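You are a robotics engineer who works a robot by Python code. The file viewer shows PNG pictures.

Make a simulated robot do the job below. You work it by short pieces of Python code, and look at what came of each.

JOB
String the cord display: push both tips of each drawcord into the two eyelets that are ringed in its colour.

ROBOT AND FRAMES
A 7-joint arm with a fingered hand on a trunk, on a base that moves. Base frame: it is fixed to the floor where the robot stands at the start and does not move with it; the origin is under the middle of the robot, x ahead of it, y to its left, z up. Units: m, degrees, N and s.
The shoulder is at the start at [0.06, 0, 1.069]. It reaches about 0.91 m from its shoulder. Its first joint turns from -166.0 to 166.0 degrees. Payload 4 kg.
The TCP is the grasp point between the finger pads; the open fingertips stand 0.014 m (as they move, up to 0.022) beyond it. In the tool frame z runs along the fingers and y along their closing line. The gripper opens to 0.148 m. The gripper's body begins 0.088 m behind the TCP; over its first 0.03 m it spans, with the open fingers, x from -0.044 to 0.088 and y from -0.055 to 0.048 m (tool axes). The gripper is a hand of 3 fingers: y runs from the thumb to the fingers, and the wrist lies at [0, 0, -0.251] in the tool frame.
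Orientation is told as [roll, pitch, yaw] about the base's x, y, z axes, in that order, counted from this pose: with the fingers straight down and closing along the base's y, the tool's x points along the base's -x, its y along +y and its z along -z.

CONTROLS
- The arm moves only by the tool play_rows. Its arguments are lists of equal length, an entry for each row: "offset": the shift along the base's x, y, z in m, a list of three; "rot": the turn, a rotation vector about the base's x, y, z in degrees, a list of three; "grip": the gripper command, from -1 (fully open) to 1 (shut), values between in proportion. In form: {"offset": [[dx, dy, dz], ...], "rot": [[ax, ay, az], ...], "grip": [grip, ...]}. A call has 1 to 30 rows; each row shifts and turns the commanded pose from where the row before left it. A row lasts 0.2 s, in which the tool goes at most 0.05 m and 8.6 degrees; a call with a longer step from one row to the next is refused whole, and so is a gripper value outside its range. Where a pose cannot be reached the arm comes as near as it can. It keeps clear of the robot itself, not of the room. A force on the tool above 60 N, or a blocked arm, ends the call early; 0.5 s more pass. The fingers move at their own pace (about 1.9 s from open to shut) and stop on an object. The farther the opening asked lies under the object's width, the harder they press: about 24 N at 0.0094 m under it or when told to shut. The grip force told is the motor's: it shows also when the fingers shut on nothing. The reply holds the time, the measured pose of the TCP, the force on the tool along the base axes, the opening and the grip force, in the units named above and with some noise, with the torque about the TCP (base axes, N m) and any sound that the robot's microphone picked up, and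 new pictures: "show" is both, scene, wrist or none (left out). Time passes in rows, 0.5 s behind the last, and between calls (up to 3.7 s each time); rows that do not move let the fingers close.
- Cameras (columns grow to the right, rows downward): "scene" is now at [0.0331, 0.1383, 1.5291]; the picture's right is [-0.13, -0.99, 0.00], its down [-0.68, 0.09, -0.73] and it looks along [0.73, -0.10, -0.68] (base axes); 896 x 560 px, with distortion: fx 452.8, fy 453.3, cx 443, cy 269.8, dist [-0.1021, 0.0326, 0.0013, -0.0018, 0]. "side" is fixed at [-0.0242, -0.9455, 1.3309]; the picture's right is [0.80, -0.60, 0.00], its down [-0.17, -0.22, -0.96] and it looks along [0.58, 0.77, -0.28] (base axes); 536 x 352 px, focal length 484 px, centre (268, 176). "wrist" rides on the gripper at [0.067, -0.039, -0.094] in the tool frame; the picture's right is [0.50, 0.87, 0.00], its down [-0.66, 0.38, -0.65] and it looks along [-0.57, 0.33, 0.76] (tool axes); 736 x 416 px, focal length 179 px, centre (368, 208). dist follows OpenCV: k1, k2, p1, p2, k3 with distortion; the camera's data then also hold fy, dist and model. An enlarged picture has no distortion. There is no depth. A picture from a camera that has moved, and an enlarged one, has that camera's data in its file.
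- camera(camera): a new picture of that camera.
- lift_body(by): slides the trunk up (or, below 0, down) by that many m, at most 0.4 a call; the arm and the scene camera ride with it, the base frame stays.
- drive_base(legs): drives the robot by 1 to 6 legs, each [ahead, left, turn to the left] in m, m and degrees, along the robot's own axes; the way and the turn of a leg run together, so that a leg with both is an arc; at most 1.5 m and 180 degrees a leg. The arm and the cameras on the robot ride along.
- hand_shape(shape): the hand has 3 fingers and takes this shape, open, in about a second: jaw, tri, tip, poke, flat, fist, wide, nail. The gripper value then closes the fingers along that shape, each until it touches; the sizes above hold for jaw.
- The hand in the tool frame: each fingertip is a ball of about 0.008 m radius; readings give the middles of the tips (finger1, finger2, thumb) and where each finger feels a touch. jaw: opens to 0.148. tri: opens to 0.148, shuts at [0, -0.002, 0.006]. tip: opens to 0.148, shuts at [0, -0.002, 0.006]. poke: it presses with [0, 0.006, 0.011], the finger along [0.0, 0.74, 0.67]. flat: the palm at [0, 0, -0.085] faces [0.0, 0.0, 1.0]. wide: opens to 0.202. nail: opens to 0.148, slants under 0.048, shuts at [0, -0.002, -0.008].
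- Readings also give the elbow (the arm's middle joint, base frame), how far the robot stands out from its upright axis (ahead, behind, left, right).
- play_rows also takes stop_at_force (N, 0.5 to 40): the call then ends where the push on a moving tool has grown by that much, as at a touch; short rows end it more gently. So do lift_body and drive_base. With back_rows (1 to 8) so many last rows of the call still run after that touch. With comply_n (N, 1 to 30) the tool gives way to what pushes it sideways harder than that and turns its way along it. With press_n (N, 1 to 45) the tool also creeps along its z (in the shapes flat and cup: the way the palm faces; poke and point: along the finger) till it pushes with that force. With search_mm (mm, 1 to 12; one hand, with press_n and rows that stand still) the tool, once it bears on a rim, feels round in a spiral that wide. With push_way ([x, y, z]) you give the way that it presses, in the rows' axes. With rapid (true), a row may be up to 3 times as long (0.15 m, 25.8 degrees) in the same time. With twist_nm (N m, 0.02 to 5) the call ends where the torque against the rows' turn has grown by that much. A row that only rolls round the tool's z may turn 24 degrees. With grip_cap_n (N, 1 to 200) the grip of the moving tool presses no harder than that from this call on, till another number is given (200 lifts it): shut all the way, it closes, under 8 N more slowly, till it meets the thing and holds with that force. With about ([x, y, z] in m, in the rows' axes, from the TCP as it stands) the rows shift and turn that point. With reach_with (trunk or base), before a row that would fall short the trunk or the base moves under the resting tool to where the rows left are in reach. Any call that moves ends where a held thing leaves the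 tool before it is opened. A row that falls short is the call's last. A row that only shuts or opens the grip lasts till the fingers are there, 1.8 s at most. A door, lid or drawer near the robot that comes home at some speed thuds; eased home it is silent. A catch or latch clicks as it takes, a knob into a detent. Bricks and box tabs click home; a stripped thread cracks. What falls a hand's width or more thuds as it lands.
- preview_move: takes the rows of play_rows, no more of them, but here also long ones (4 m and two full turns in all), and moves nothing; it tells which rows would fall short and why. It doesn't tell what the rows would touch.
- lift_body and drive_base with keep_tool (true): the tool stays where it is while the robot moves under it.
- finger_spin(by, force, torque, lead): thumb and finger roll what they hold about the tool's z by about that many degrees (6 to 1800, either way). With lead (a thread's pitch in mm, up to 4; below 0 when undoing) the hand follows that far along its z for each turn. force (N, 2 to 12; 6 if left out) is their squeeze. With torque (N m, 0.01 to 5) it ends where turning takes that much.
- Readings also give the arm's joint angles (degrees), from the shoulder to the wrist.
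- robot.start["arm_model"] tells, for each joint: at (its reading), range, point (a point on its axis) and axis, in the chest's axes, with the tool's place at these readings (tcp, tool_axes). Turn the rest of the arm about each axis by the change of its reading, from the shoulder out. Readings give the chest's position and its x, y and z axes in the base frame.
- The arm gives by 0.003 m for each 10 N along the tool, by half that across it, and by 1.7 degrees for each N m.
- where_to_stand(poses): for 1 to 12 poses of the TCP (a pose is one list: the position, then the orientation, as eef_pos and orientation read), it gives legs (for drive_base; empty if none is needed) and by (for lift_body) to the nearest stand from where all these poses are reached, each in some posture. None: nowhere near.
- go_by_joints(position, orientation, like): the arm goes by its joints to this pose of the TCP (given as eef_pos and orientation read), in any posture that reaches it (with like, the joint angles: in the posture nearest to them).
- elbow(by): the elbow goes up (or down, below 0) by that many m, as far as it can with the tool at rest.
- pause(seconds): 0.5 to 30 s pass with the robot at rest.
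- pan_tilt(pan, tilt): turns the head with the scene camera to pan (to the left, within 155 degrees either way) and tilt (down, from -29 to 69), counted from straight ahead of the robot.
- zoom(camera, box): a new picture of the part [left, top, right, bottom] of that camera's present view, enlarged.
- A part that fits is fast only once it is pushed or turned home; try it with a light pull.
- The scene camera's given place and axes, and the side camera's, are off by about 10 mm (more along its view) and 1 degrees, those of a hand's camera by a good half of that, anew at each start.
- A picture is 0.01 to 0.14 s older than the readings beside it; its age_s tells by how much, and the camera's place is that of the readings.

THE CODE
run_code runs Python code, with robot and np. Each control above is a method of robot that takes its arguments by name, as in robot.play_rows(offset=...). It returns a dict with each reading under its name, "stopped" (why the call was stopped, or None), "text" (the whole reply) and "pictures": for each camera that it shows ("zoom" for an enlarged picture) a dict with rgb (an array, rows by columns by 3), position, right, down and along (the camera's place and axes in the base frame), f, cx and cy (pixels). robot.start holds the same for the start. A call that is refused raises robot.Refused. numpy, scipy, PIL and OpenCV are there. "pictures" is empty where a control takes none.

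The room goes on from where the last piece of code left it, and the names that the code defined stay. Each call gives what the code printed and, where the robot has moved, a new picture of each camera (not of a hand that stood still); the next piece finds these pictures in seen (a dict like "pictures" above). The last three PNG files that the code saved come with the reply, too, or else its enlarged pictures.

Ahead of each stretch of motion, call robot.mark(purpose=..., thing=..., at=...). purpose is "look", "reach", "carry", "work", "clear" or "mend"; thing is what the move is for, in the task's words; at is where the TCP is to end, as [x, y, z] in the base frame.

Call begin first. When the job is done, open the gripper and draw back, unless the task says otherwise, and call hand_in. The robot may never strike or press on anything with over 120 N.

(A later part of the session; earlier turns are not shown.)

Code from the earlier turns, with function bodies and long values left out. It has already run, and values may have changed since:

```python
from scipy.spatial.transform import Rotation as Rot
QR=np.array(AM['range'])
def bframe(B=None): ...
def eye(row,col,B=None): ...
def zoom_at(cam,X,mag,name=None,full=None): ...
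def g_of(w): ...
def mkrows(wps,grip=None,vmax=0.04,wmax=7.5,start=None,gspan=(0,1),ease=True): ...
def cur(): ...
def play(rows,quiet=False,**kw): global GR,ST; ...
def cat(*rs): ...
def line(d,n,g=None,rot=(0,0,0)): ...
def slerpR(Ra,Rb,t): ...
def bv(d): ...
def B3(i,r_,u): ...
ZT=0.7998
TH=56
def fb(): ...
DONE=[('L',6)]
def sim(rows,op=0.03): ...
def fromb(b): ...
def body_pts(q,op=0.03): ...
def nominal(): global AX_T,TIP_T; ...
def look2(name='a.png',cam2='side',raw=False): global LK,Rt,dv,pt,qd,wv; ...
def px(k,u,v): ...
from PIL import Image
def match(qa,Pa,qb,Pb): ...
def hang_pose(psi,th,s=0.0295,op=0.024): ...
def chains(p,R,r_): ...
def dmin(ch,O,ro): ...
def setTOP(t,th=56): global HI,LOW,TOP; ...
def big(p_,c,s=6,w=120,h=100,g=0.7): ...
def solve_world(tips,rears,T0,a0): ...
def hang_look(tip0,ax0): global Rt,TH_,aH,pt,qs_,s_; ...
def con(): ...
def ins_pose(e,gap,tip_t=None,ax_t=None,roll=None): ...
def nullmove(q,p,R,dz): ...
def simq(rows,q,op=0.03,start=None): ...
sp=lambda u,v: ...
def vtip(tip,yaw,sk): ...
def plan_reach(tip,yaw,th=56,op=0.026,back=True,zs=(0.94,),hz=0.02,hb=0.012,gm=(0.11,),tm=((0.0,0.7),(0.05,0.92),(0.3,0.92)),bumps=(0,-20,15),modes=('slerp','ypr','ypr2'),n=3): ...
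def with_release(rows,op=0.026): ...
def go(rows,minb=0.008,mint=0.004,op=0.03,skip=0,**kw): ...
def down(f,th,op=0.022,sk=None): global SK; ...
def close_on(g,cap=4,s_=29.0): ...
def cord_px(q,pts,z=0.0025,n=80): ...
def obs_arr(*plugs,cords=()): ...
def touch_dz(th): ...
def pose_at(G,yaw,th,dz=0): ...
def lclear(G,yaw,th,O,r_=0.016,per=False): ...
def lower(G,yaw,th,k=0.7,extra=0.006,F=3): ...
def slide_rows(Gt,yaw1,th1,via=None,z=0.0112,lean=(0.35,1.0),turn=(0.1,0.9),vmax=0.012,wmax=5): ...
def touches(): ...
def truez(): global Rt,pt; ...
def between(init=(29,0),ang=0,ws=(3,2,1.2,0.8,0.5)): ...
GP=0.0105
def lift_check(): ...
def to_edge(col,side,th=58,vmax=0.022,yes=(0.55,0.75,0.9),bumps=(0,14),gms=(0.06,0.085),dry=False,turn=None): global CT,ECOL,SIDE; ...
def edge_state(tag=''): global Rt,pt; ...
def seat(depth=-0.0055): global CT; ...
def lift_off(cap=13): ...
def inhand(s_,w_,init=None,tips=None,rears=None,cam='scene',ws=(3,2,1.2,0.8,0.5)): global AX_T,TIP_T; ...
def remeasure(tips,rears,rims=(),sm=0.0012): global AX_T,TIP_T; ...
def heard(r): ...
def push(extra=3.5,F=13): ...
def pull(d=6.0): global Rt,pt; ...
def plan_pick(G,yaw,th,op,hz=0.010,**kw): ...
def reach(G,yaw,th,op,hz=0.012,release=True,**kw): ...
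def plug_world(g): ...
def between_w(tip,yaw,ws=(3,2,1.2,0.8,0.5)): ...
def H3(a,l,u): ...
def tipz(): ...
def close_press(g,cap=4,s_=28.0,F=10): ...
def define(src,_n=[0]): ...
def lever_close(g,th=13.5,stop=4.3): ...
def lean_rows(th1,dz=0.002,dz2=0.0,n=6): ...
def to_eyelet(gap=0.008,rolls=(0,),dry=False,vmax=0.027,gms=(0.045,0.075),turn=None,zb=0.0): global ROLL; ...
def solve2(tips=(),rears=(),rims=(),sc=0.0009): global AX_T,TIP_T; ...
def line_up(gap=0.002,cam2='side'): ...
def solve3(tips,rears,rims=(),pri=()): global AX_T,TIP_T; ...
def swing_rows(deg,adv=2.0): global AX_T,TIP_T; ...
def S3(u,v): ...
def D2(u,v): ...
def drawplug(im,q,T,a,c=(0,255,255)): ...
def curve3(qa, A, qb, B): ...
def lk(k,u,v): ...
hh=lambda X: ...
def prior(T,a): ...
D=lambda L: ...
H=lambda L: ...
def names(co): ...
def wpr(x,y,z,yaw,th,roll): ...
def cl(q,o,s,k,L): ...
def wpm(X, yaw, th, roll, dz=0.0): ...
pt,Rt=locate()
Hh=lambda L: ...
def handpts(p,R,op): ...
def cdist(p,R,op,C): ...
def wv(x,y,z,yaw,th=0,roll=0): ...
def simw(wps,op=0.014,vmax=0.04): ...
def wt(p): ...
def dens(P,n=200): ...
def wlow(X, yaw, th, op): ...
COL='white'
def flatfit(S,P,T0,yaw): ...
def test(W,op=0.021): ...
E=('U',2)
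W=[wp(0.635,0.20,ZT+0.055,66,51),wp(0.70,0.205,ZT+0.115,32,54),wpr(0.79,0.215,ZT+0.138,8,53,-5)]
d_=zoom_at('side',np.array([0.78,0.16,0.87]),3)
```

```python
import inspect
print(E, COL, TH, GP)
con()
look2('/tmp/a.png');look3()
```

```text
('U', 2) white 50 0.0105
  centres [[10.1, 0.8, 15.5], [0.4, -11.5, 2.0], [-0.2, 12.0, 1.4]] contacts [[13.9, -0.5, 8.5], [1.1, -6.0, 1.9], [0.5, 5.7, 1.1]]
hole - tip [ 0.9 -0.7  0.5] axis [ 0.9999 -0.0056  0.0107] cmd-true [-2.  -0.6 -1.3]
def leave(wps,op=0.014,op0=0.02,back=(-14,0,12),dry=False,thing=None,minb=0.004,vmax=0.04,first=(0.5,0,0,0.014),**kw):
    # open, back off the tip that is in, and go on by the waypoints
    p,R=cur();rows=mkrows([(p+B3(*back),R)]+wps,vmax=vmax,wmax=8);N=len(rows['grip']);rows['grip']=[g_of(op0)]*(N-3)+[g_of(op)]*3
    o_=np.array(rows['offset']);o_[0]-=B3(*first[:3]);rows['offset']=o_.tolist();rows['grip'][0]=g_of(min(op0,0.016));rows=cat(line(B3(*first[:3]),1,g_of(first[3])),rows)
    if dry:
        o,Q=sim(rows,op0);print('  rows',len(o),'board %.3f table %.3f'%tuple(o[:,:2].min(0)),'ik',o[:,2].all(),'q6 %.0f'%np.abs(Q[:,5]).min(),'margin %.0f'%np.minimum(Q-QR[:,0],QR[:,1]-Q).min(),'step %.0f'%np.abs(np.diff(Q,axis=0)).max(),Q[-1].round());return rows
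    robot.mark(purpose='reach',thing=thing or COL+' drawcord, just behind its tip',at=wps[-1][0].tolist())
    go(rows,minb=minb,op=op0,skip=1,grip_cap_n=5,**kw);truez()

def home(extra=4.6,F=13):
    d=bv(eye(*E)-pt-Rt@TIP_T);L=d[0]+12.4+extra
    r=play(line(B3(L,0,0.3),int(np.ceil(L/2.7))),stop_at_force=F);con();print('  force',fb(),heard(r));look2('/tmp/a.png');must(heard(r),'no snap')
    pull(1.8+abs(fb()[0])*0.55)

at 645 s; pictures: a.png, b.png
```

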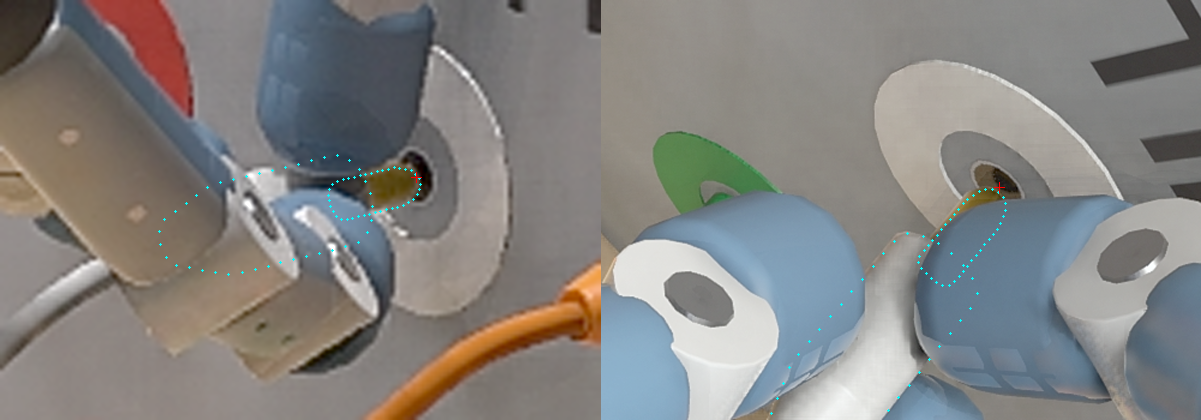

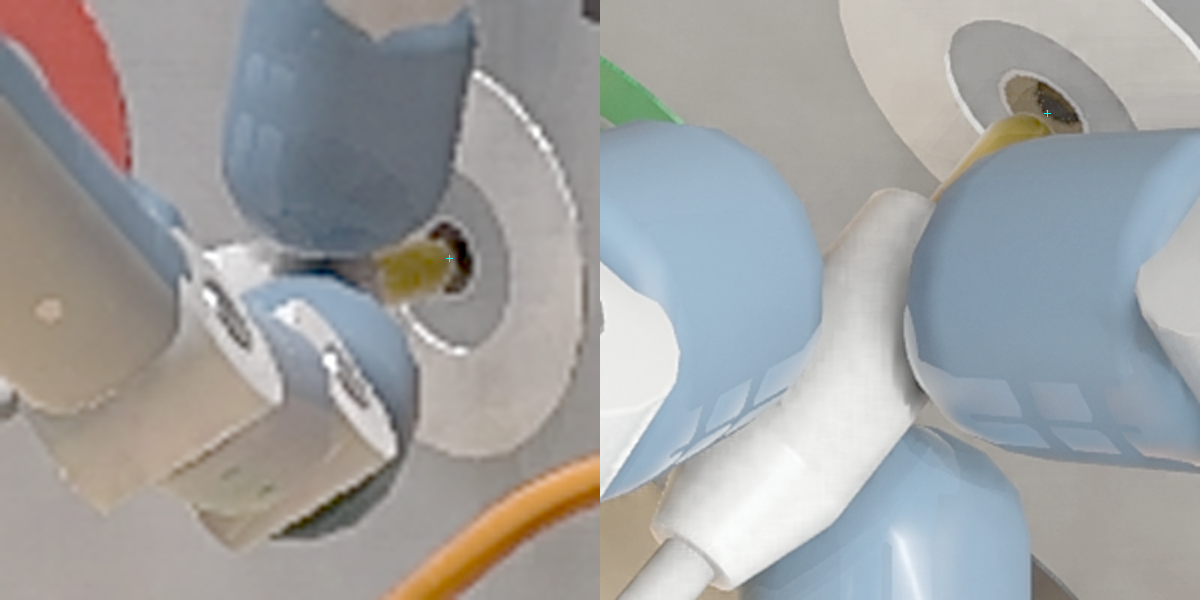

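```python
robot.mark(purpose='work',thing='white drawcord tip, started into its eyelet',at=(pt+B3(8.5,0,0.7)).tolist())
r=play(cat(line(B3(1,0,0.5),1),line(B3(7.5,0,0.2),3)),stop_at_force=5);con();print(fb(),r['stopped']);look2('/tmp/a.png');look3()
```

```text
t 645.8 tcp [0.8739, 0.2223, 0.932] F [-2.5, 0.6, -0.2] grip 0.0164 8.5 q [-25, 38, -29, 105, -64, -21, 140]
  centres [[10.1, 0.8, 15.5], [-1.0, -10.8, 1.9], [-0.2, 12.0, 1.4]] contacts [[12.3, 1.7, 7.8], [-0.5, -4.9, 1.6], [-0.0, 6.2, 2.0]]
[-2.5 -0.8 -0.2] None
hole - tip [-6.2 -0.3 -0.3] axis [ 0.9999 -0.0054  0.0105] cmd-true [-0.7 -0.2 -1.4]
at 646 s; pictures: scene, wrist, side, a.png, b.png
```

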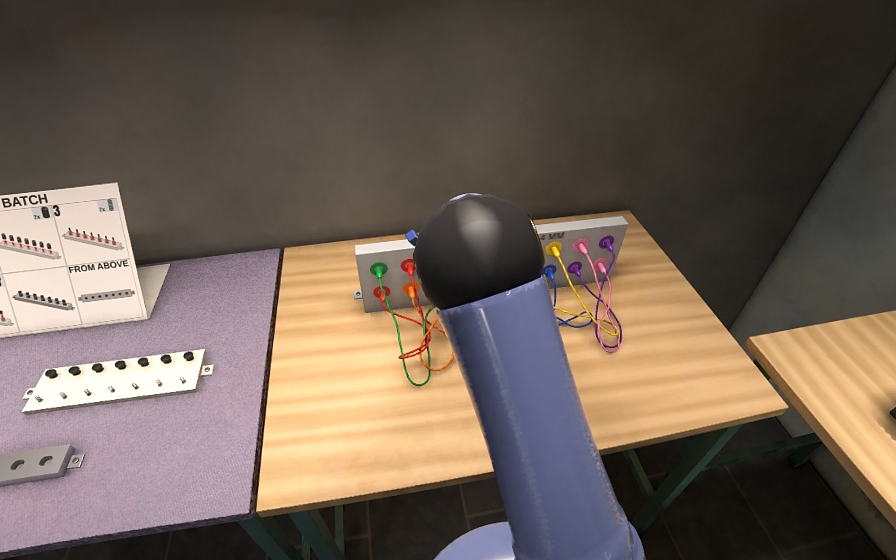

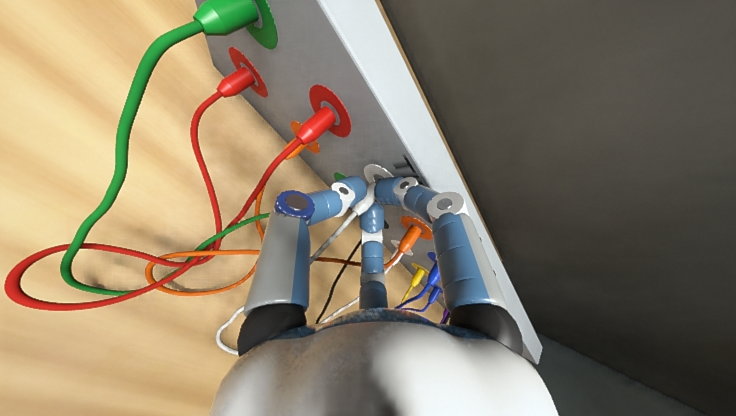

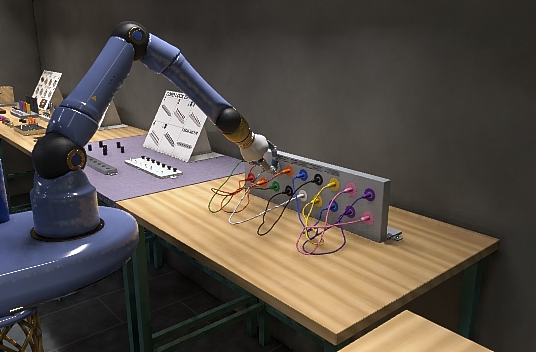

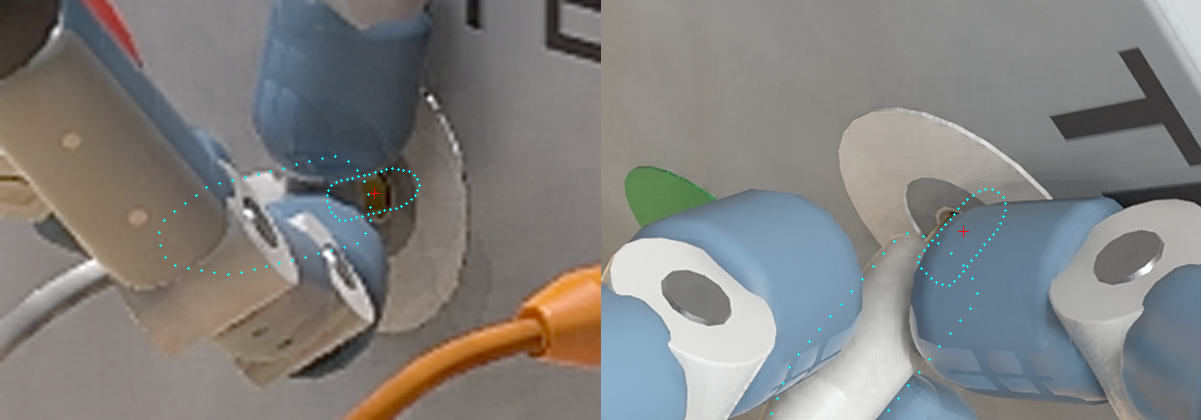

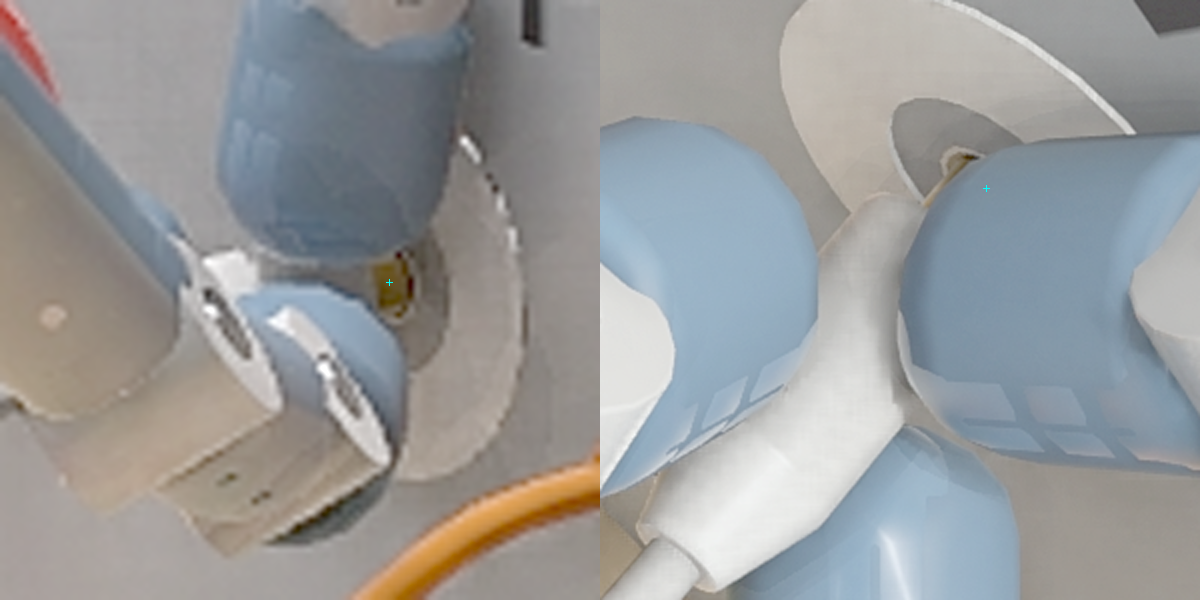

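```python
T_,a_=depthfit(lkp(1,0,[(848,213),(872,195),(642,522),(713,590),(765,563),(823,524),(868,468),(656,480)])+lkp(1,2,[(674,556)]))
from PIL import Image
Image.open('/tmp/b.png').crop((600,0,1200,600)).resize((900,900)).save('/tmp/c.png')
```

```text
depth 5.5 off [0.5 0.1] axis [ 0.9995  0.0203 -0.0225] res 1.0
at 646 s; pictures: c.png
```

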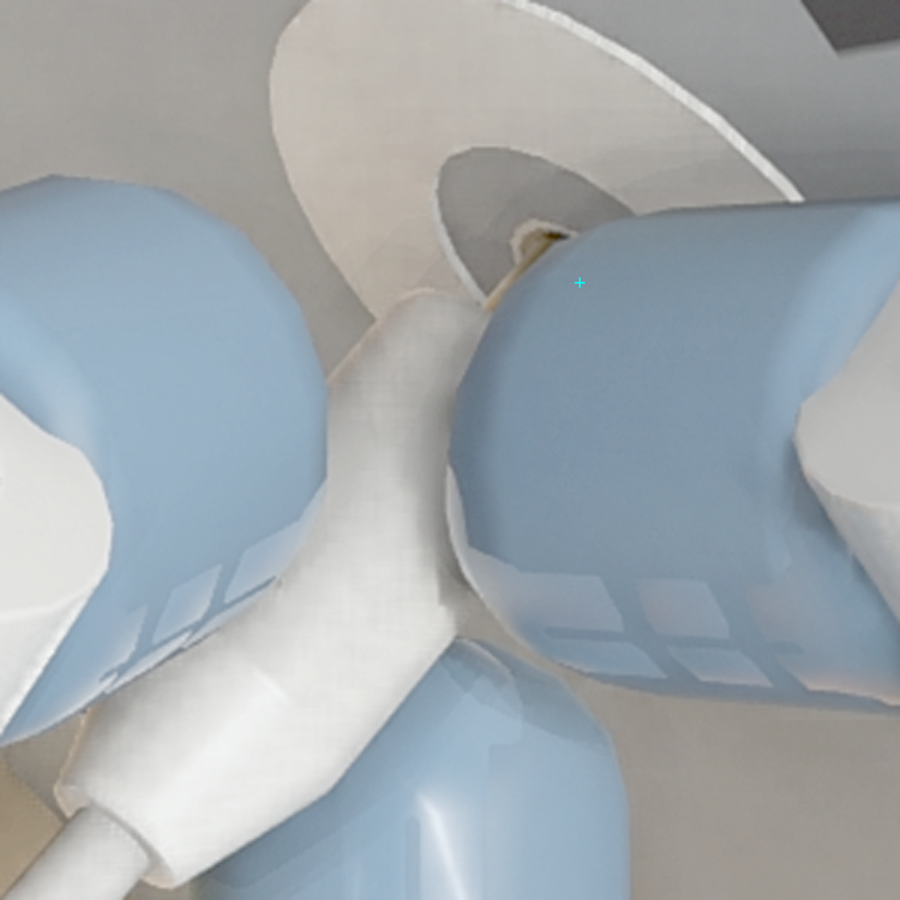

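```python
recentre(5.5,s=28.5,off=23,sag=0.06);look3(box=(315,160,438,230))
```

```text
rows 5 clear board -0.006 table 0.096 ik True min|q6| 20 end [-42, 53, -45, 118, -8, -53, 109]
t 647.3 tcp [0.8657, 0.2233, 0.9247] F [0.3, -1.0, -0.6] grip 0.0191 0.1 q [-42, 53, -45, 118, -9, -53, 108]
hole - tip [-5.4  0.9 -0.9] axis [0.9983 0.0003 0.0585] cmd-true [-0.6  0.7 -2. ]
  centre [-23.1  -0.9  -0.8]
at 647 s; pictures: scene, wrist, side, a.png, b.png
```

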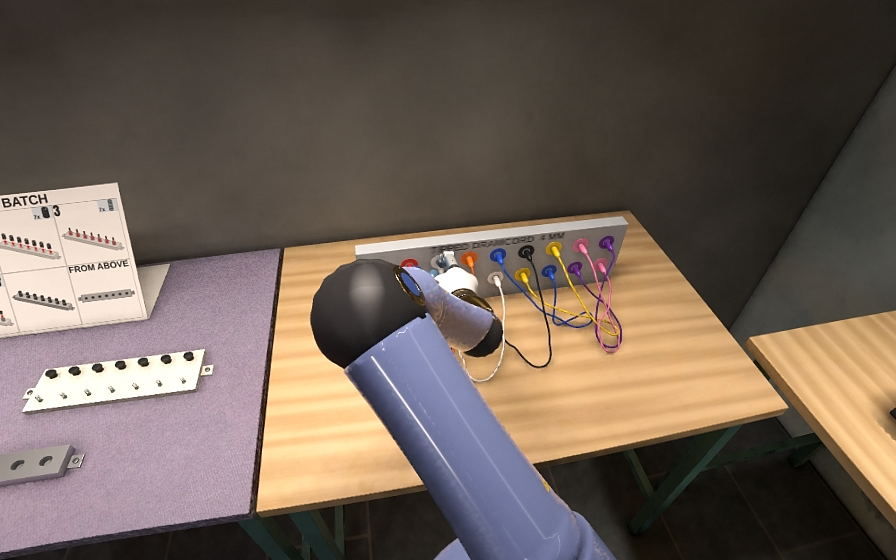

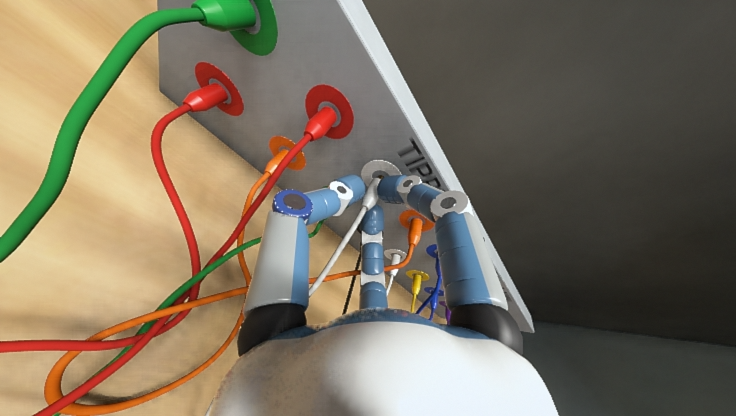

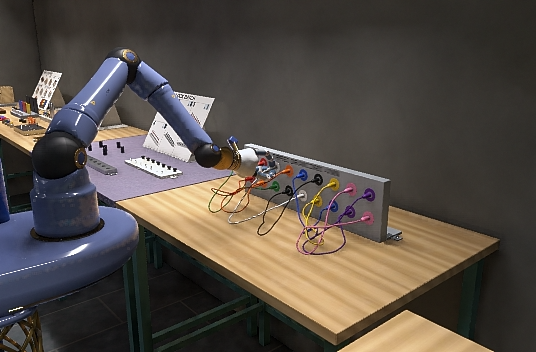

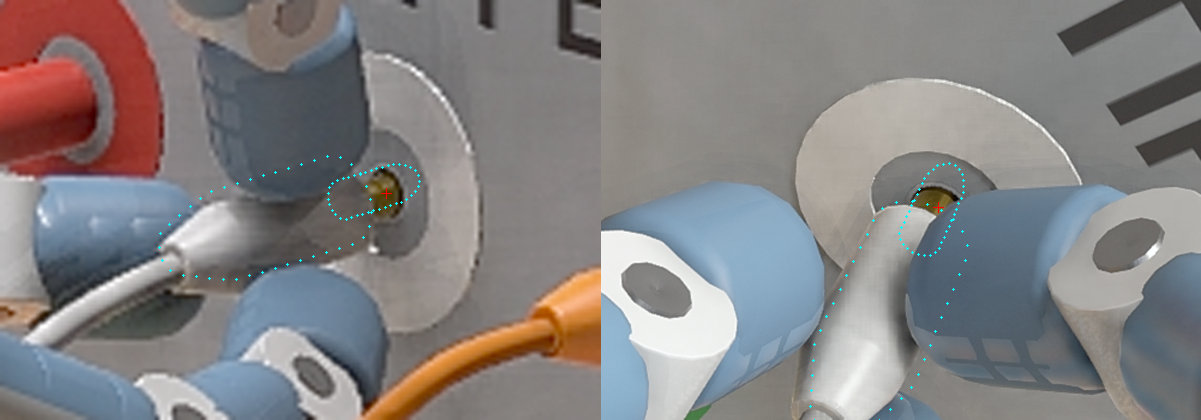

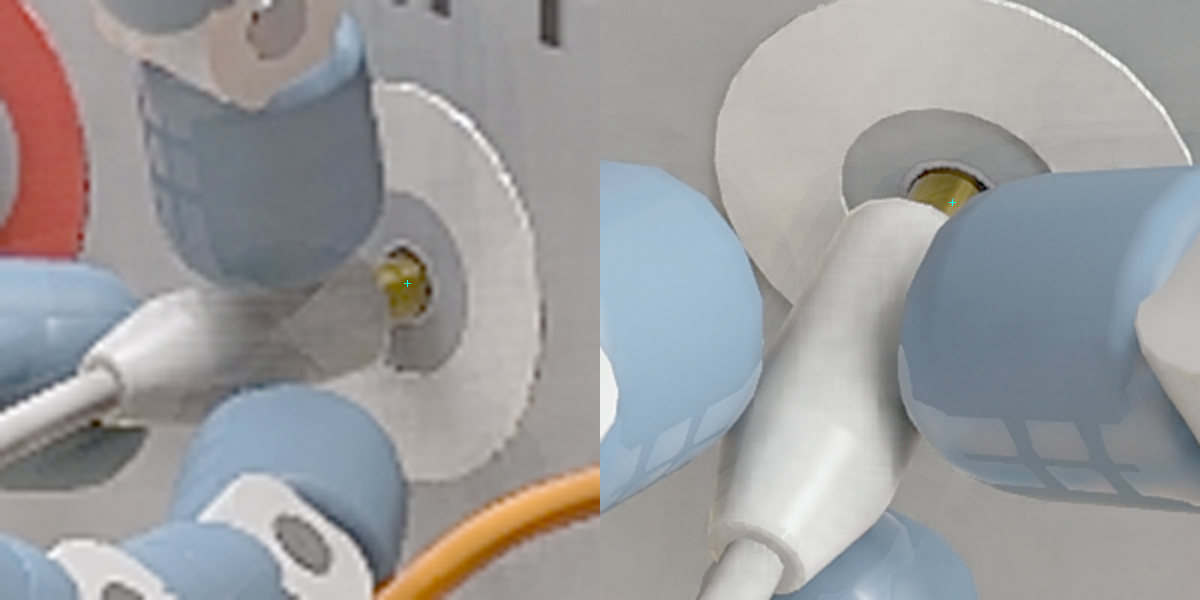

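```python
clamp([(0,102,390),(1,756,560)])
```

```text
depth 5.1 axis [0.993  0.039  0.1114] e 0.0
  shift [ 0.3  0.1 -1.8]
t 648.4 tcp [0.8678, 0.2215, 0.9229] F [1.3, 0.3, 2.1] grip 0.0155 13.1 q [-42, 53, -45, 118, -9, -53, 108]
  centres [[12.3, 0.3, 16.5], [-0.7, -8.4, 3.9], [0.6, 10.9, 1.4]] contacts [[12.9, 0.9, 11.6], [0.8, -4.4, 5.5], [1.5, 6.7, 5.2]]
  force [-0.1 -0.1  1.6]
hole - tip [-5.4 -1.3 -0.7] axis [0.9926 0.0407 0.1147] cmd-true [-1.  -0.3 -2. ]
at 648 s; pictures: scene, wrist, side, a.png
```

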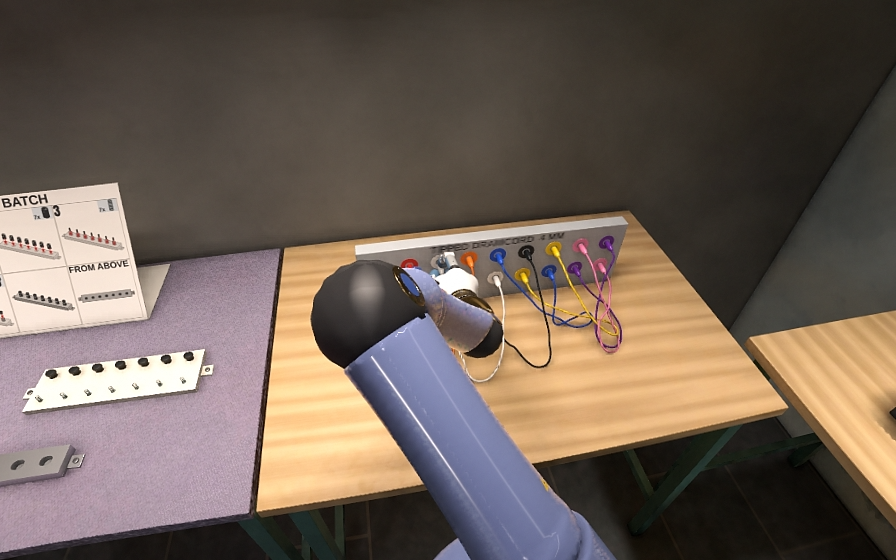

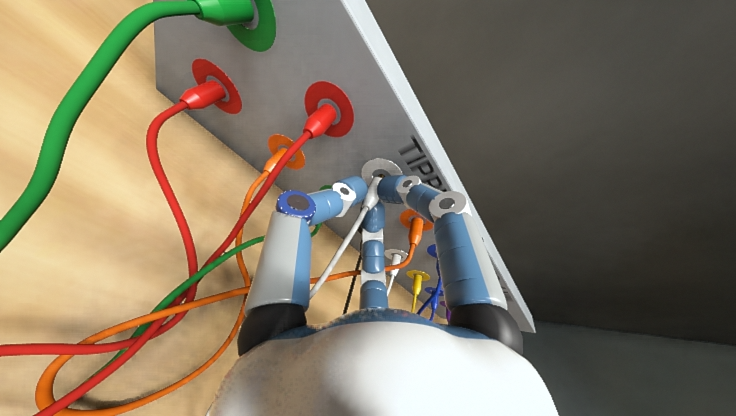

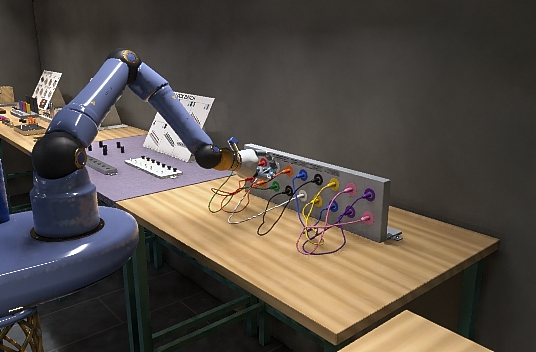

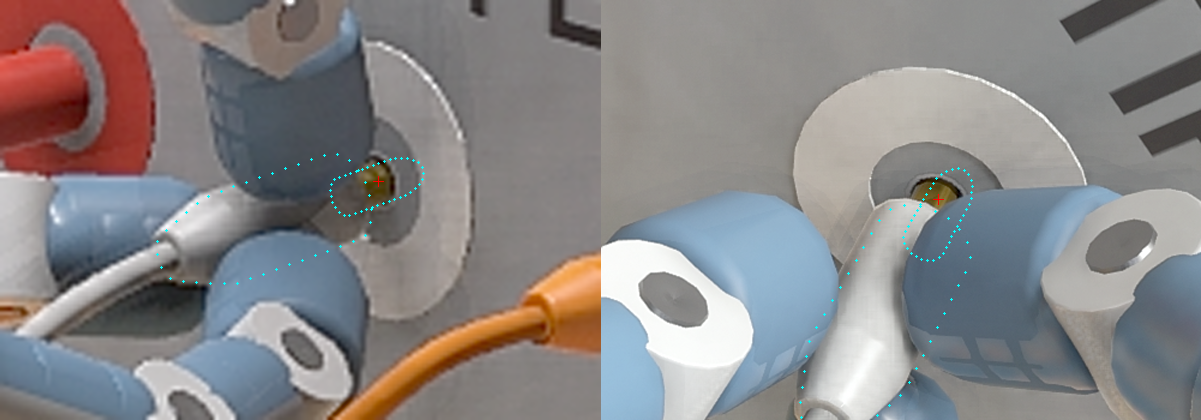

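```python
straighten(1.2);home()
```

```text
t 649.5 tcp [0.8675, 0.2198, 0.9273] F [-0.9, -0.7, 3.7] grip 0.0146 13.8 q [-38, 48, -44, 116, -21, -46, 112]
  centres [[12.3, 0.3, 16.5], [0.4, -9.4, 3.1], [0.6, 10.9, 1.4]] contacts [[13.8, 2.9, 10.2], [0.4, -4.5, 4.9], [0.5, 7.8, 5.1]]
  force [-0.9  0.6  3.7]
hole - tip [-5.6 -1.3 -0.3] axis [1.     0.0048 0.0011] cmd-true [ 0.1 -1.3 -2.2]
t 650.8 tcp [0.8749, 0.2205, 0.9284] F [-9.2, -2.0, 3.9] grip 0.0149 14.0 q [-38, 49, -44, 114, -22, -45, 114] heard: snap
  centres [[11.0, -0.3, 16.7], [-0.1, -9.3, 3.8], [0.6, 10.9, 1.4]] contacts [[13.5, 0.6, 10.8], [0.9, -4.1, 5.4], [0.6, 6.6, 5.2]]
  force [-9.3  1.4  3.9] ['heard: snap']
hole - tip [-13.2  -1.   -1.5] axis [ 1.      0.0056 -0.0006] cmd-true [ 3.9 -0.9 -3.2]
t 651.4 tcp [0.8744, 0.2212, 0.9279] F [3.8, -0.9, 2.6] grip 0.0148 14.4 q [-38, 49, -44, 115, -22, -45, 114]
  pull 3.7 N, hole-tip [-12.   -0.8  -1. ]
18 done
at 651 s; pictures: scene, wrist, side, a.png
```

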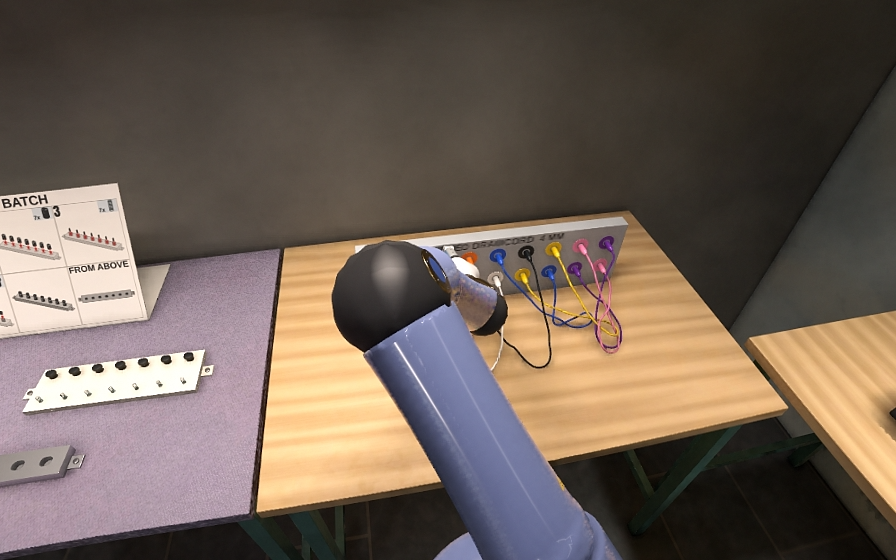

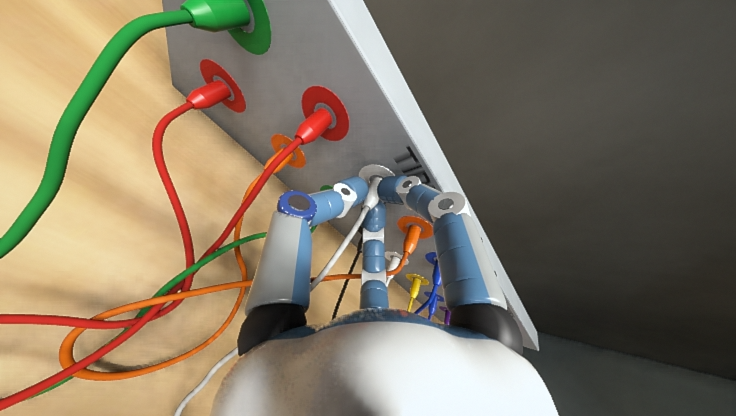

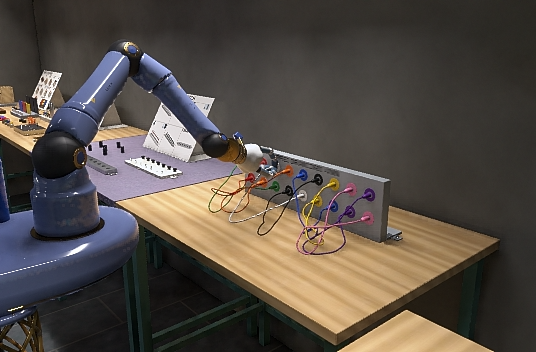

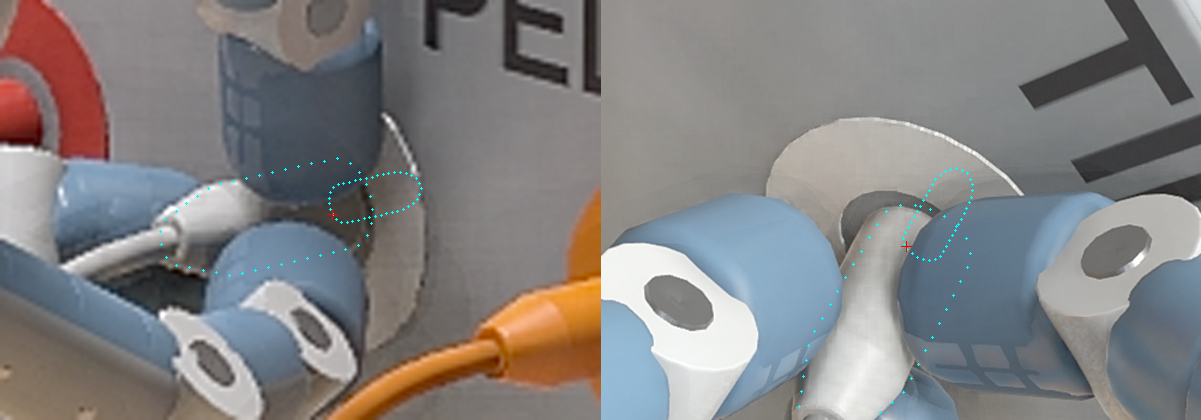

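```python
p,R=cur();print(p,R.round(3));print('board frame',[np.round(v,3) for v in bframe()]);print(eye('U',0),eye('U',8),eye('L',0))
print(sorted(map(str,DONE)))
zoom_at('side',pt,4,'/tmp/c.png')
```

```text
[0.8728 0.2221 0.9251] [[ 0.35   0.295  0.889]
 [ 0.412 -0.901  0.137]
 [ 0.842  0.318 -0.436]]
board frame [array([0.998, 0.061, 0.   ]), array([ 0.061, -0.998,  0.   ]), array([0., 0., 1.])]
[0.8884 0.3476 0.9241] [ 0.9184 -0.147   0.9241] [0.8884 0.3476 0.8592]
["('L', 0)", "('L', 1)", "('L', 2)", "('L', 3)", "('L', 4)", "('L', 5)", "('L', 6)", "('L', 7)", "('L', 8)", "('U', 0)", "('U', 1)", "('U', 2)", "('U', 3)", "('U', 4)", "('U', 5)", "('U', 6)", "('U', 7)", "('U', 8)"]
at 651 s; pictures: c.png
```

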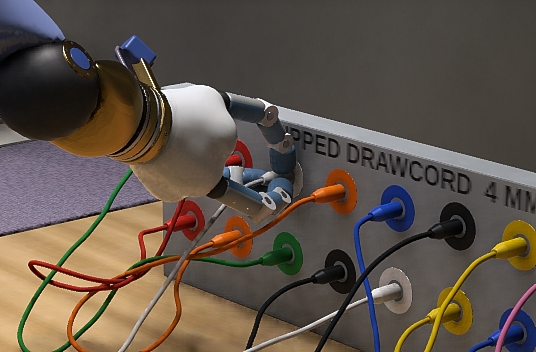

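```python
def final_rows(end=(-170,-60,160),rot=(0,0,0)):
    p,R=cur();R2=Rot.from_rotvec(rot,degrees=True).as_matrix()@R
    W=[(p+B3(-22,0,7),R),(p+B3(-55,-3,48),slerpR(R,R2,0.15)),(p+B3(*end),R2)]
    rows=mkrows(W,vmax=0.035,wmax=7);N=len(rows['grip'])
    o=np.array(rows['offset']);first=B3(1.5,0,-0.5);o[0]-=first;rows['offset']=o.tolist()
    z=np.cumsum(o[:,2])
    g=[g_of(0.018)]+[g_of(0.024)]*(N-1)
    k=int(np.argmax(z>0.055))
    for i in range(k,N): g[i]=g_of(0.024)+(-1-g_of(0.024))*(i-k+1)/(N-k)
    rows['grip']=g
    return cat(line(first,1,g_of(0.0135)),rows),W[-1][0]
for end,rot in [((-170,-60,160),(0,0,0)),((-170,-150,160),(0,0,0)),((-150,-220,150),(0,10,0))]:
    rows,pe=final_rows(end,rot)
    o,Q=sim(rows,0.024)
    print(end,len(o),'board',o[:,0].round(3),'ik',o[:,2].all(),'q6',np.abs(Q[:,5]).min().round(),'margin',np.minimum(Q-QR[:,0],QR[:,1]-Q).min().round(),'step',np.abs(np.diff(Q,axis=0)).max().round(),Q[-1].round())
    print(robot.preview_move(**rows)['text'][:300])
rows,pe=final_rows()
print(np.array([bv(np.array(x)) for x in np.cumsum(rows['offset'],0)]),np.round(rows['grip'],2))
Image.fromarray(seen['wrist']['rgb']).save('/tmp/c.png')
```

```text
(-170, -60, 160) 10 board [-0.003  0.015  0.038  0.059  0.087  0.115  0.142  0.169  0.194  0.205] ik True q6 27.0 margin 4.0 step 43.0 [-83. -11. -61. 143.  37. -28.  33.]
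every row is in reach
fingertips at the last pose, as now bent (base frame): [[0.71, 0.27, 1.095], [0.703, 0.263, 1.08], [0.7, 0.283, 1.08]]
(-170, -150, 160) 11 board [-0.003  0.017  0.04   0.066  0.094  0.12   0.142  0.163  0.184  0.198  0.205] ik True q6 16.0 margin 9.0 step 16.0 [-118.   21.  -92.  136.   19.  -16.   78.]
every row is in reach
fingertips at the last pose, as now bent (base frame): [[0.705, 0.36, 1.095], [0.697, 0.353, 1.08], [0.694, 0.373, 1.08]]
(-150, -220, 150) 13 board [-0.003  0.016  0.039  0.061  0.088  0.111  0.129  0.145  0.161  0.169  0.18   0.187  0.191] ik True q6 2.0 margin 15.0 step 11.0 [-104.   26.  -77.  120.    4.    4.   99.]
every row is in reach
fingertips at the last pose, as now bent (base frame): [[0.722, 0.431, 1.083], [0.712, 0.424, 1.069], [0.709, 0.445, 1.071]]
[[   1.5    0.    -0.5]
 [ -16.5    0.2    4.4]
 [ -39.    -1.3   24.9]
 [ -56.9   -3.2   50.1]
 [ -77.7   -7.6   72.8]
 [ -98.4  -15.2   94.5]
 [-119.2  -25.7  115.2]
 [-139.9  -38.4  134.5]
 [-160.6  -52.9  152.4]
 [-170.   -60.   160. ]] [ 0.82  0.76  0.68  0.68  0.4   0.12 -0.16 -0.44 -0.72 -1.  ]
at 651 s; pictures: scene, wrist, side, c.png
```

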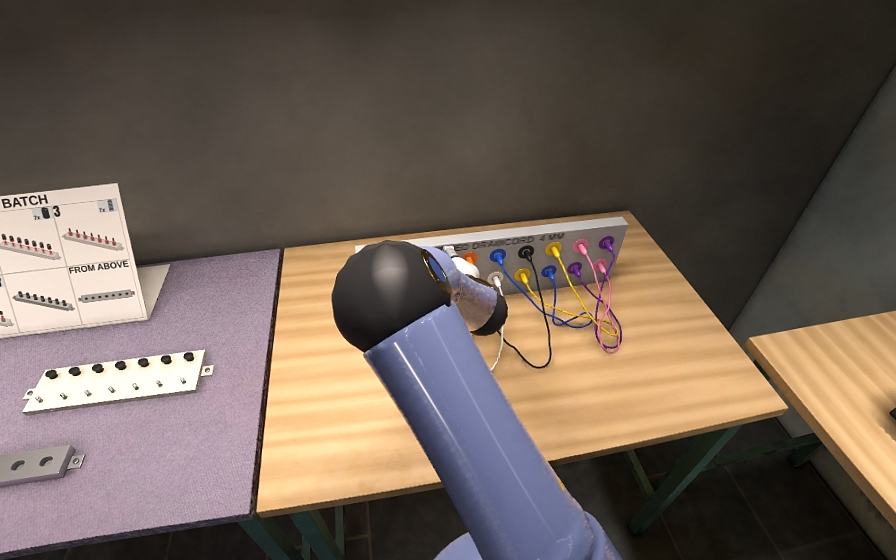

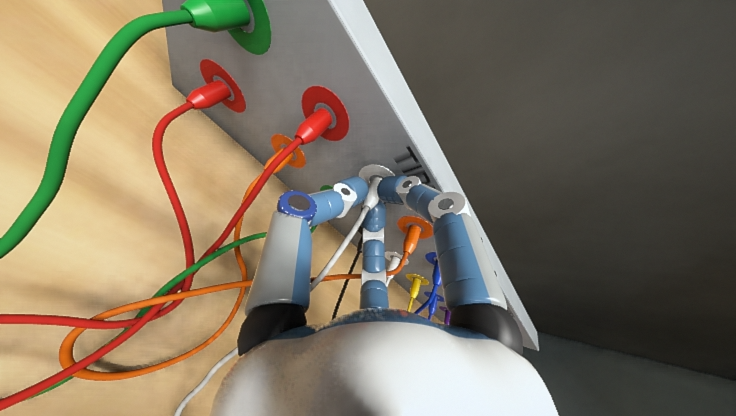

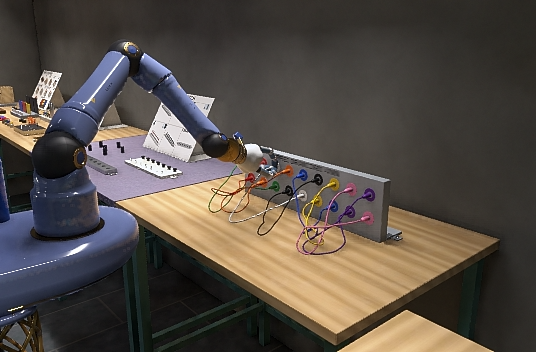

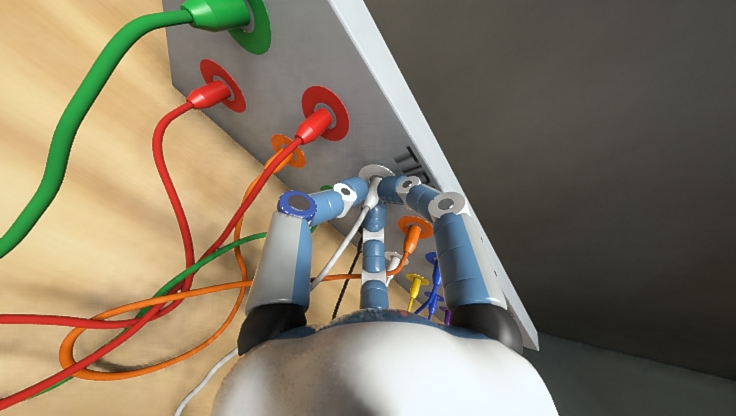

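```python
res=[]
for i_ in (-110,-140):
  for r_ in (-160,-80,0,80):
    for ry in (0,10,20):
      for rz in (0,15,30):
        rows,pe=final_rows((i_,r_,140),(0,ry,rz))
        o,Q=sim(rows,0.024)
        res.append((np.abs(Q[-1]-Q[0]).sum().round(),i_,r_,ry,rz,len(o),bool(o[:,2].all()),Q[:,5].max().round(),np.minimum(Q-QR[:,0],QR[:,1]-Q).min().round(),np.abs(np.diff(Q,axis=0)).max().round(),Q[-1].round().tolist()))
res.sort(key=lambda x:x[0])
for x in res[:30]:print(x)
Image.fromarray(np.zeros((8,8,3),np.uint8)).save('/tmp/c.png')
```

```text
(np.float64(102.0), -110, -160, 0, 30, 10, True, np.float64(-40.0), np.float64(17.0), np.float64(8.0), [-53.0, 17.0, -46.0, 126.0, -56.0, -40.0, 117.0])
(np.float64(106.0), -110, 0, 0, 15, 8, True, np.float64(-42.0), np.float64(16.0), np.float64(10.0), [-42.0, 14.0, -54.0, 131.0, -58.0, -42.0, 115.0])
(np.float64(108.0), -110, -80, 0, 30, 9, True, np.float64(-45.0), np.float64(18.0), np.float64(10.0), [-43.0, 17.0, -49.0, 127.0, -67.0, -50.0, 119.0])
(np.float64(109.0), -110, 80, 0, 0, 9, True, np.float64(-36.0), np.float64(14.0), np.float64(7.0), [-42.0, 13.0, -58.0, 133.0, -47.0, -36.0, 111.0])
(np.float64(117.0), -140, -160, 0, 30, 11, True, np.float64(-38.0), np.float64(14.0), np.float64(8.0), [-56.0, 12.0, -47.0, 132.0, -53.0, -38.0, 111.0])
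(np.float64(118.0), -110, -80, 0, 15, 9, True, np.float64(-33.0), np.float64(15.0), np.float64(6.0), [-56.0, 13.0, -52.0, 132.0, -42.0, -33.0, 107.0])
(np.float64(118.0), -140, -80, 0, 30, 9, True, np.float64(-45.0), np.float64(15.0), np.float64(10.0), [-46.0, 12.0, -51.0, 132.0, -67.0, -47.0, 115.0])
(np.float64(121.0), -110, -160, 0, 15, 10, True, np.float64(-26.0), np.float64(15.0), np.float64(7.0), [-69.0, 16.0, -53.0, 129.0, -25.0, -26.0, 101.0])
(np.float64(127.0), -110, 80, 0, 15, 9, True, np.float64(-45.0), np.float64(17.0), np.float64(10.0), [-29.0, 19.0, -56.0, 127.0, -69.0, -54.0, 120.0])
(np.float64(128.0), -140, 0, 0, 15, 8, True, np.float64(-40.0), np.float64(10.0), np.float64(9.0), [-46.0, 8.0, -57.0, 137.0, -57.0, -40.0, 110.0])
(np.float64(130.0), -110, 0, 0, 30, 8, True, np.float64(-45.0), np.float64(19.0), np.float64(13.0), [-31.0, 21.0, -52.0, 124.0, -76.0, -61.0, 121.0])
(np.float64(133.0), -110, 0, 0, 0, 8, True, np.float64(-28.0), np.float64(12.0), np.float64(8.0), [-61.0, 12.0, -62.0, 135.0, -26.0, -28.0, 99.0])
(np.float64(134.0), -140, 80, 0, 15, 9, True, np.float64(-45.0), np.float64(13.0), np.float64(10.0), [-32.0, 14.0, -59.0, 132.0, -71.0, -53.0, 117.0])
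(np.float64(136.0), -110, -80, 10, 30, 9, True, np.float64(-42.0), np.float64(21.0), np.float64(13.0), [-40.0, 15.0, -45.0, 120.0, -87.0, -43.0, 140.0])
(np.float64(137.0), -140, 0, 0, 30, 8, True, np.float64(-45.0), np.float64(17.0), np.float64(13.0), [-33.0, 16.0, -55.0, 129.0, -77.0, -60.0, 118.0])
(np.float64(137.0), -140, 80, 0, 0, 9, True, np.float64(-34.0), np.float64(9.0), np.float64(7.0), [-48.0, 7.0, -63.0, 138.0, -45.0, -34.0, 104.0])
(np.float64(139.0), -140, -160, 10, 15, 11, True, np.float64(-10.0), np.float64(16.0), np.float64(7.0), [-64.0, 7.0, -44.0, 128.0, -43.0, -10.0, 116.0])
(np.float64(141.0), -110, 0, 10, 0, 8, True, np.float64(-12.0), np.float64(18.0), np.float64(10.0), [-47.0, 7.0, -46.0, 128.0, -54.0, -12.0, 124.0])
(np.float64(143.0), -140, -80, 0, 15, 9, True, np.float64(-31.0), np.float64(9.0), np.float64(7.0), [-61.0, 6.0, -56.0, 138.0, -36.0, -31.0, 99.0])
(np.float64(146.0), -110, -80, 10, 0, 9, True, np.float64(-7.0), np.float64(18.0), np.float64(9.0), [-71.0, 11.0, -59.0, 126.0, -25.0, -7.0, 106.0])
(np.float64(147.0), -140, -160, 20, 0, 11, True, np.float64(14.0), np.float64(19.0), np.float64(10.0), [-65.0, 9.0, -39.0, 118.0, -30.0, 14.0, 117.0])
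(np.float64(149.0), -110, 80, 0, 30, 9, True, np.float64(-45.0), np.float64(19.0), np.float64(13.0), [-19.0, 27.0, -54.0, 117.0, -81.0, -73.0, 122.0])
(np.float64(151.0), -110, -160, 20, 0, 10, True, np.float64(16.0), np.float64(20.0), np.float64(15.0), [-38.0, 11.0, -13.0, 113.0, -34.0, 16.0, 120.0])
(np.float64(151.0), -110, 0, 10, 30, 9, True, np.float64(-45.0), np.float64(21.0), np.float64(15.0), [-30.0, 18.0, -49.0, 117.0, -92.0, -55.0, 138.0])
(np.float64(151.0), -110, 80, 10, 15, 9, True, np.float64(-39.0), np.float64(20.0), np.float64(15.0), [-27.0, 16.0, -51.0, 120.0, -88.0, -46.0, 139.0])
(np.float64(152.0), -110, 0, 10, 15, 8, True, np.float64(-32.0), np.float64(20.0), np.float64(18.0), [-37.0, 10.0, -47.0, 125.0, -83.0, -32.0, 140.0])
(np.float64(153.0), -140, -80, 10, 30, 9, True, np.float64(-40.0), np.float64(19.0), np.float64(13.0), [-43.0, 9.0, -47.0, 126.0, -87.0, -40.0, 138.0])
(np.float64(154.0), -110, -160, 10, 15, 10, True, np.float64(-12.0), np.float64(18.0), np.float64(8.0), [-54.0, 11.0, -37.0, 122.0, -57.0, -12.0, 131.0])
(np.float64(154.0), -110, -160, 10, 30, 10, True, np.float64(-32.0), np.float64(20.0), np.float64(12.0), [-48.0, 15.0, -41.0, 119.0, -81.0, -32.0, 143.0])
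(np.float64(156.0), -140, -160, 0, 15, 11, True, np.float64(-26.0), np.float64(12.0), np.float64(6.0), [-76.0, 11.0, -57.0, 134.0, -16.0, -26.0, 91.0])
at 651 s; pictures: c.png
```

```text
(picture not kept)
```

```python
p,R=cur();R2=Rot.from_rotvec((0,0,20),degrees=True).as_matrix()@R
W=[(p+B3(-25,0,6),R),(p+B3(-58,-4,48),slerpR(R,R2,0.15)),(p+B3(-125,-70,145),R2)]
rows=mkrows(W,vmax=0.03,wmax=7);N=len(rows['grip'])
o=np.array(rows['offset']);first=B3(1.3,0,-0.5);o[0]-=first;rows['offset']=o.tolist()
z=np.cumsum(o[:,2]);g=[g_of(0.017)]+[g_of(0.024)]*(N-1);k=int(np.argmax(z>0.055))
for i in range(k,N): g[i]=g_of(0.024)+(-1-g_of(0.024))*(i-k+1)/(N-k)
rows['grip']=g;rows=cat(line(first,1,g_of(0.0135)),rows)
robot.mark(purpose='clear',thing='white drawcord, let go; hand drawn back from the cord display',at=W[-1][0].tolist())
r=go(rows,minb=-0.006,op=0.024,skip=1,grip_cap_n=5)
print(r['text'][:700])
zoom_at('side',eye('L',4)+B3(-30,0,20),2.6,'/tmp/c.png')
```

```text
rows 10 clear board -0.002 table 0.098 ik True min|q6| 37 end [-51, 10, -52, 133, -54, -37, 111]
t 653.9 tcp [0.7445, 0.2829, 1.0743] F [0.3, -0.6, 0.0] grip 0.089 0.0 q [-48, 8, -49, 133, -55, -36, 112]
t: 653.9
eef_pos: [0.7445, 0.2829, 1.0743]
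orientation: [36.5, 57.1, -109.6]
wrist_force: [0.3, -0.6, 0.0]
torque: [0.01, 0.0, -0.01]
grip_width: 0.089
grip_force: 0.0
shape: jaw
fingertips: [[0.0455, 0.0264, 0.0065], [-0.0442, 0.0261, 0.0059], [0.0008, -0.0531, 0.0066]]
joint angles: [-48.4, 8.5, -49.2, 132.6, -55.2, -35.5, 111.5]
elbow: [0.3032, 0.1969, 1.3994]
joints allow a turn about the tool's z of: [60.0, -360.0]
trunk travel left (down, up): [-0.504, 0.086]
robot x, y, heading: [0.1773, 0.1556, 0.7]
stands out: [0.613, 0.343, 0.326, 0.293]
chest position: [0.1754, 0.1591, 1.0702]
chest axes: [[0.9999, 0.0129, -0.0001], [-0.0129, 0.9999, -0.0001], [0.0001, 0.0001, 1.0]]
head pan, tilt
at 654 s; pictures: scene, wrist, side, c.png
```

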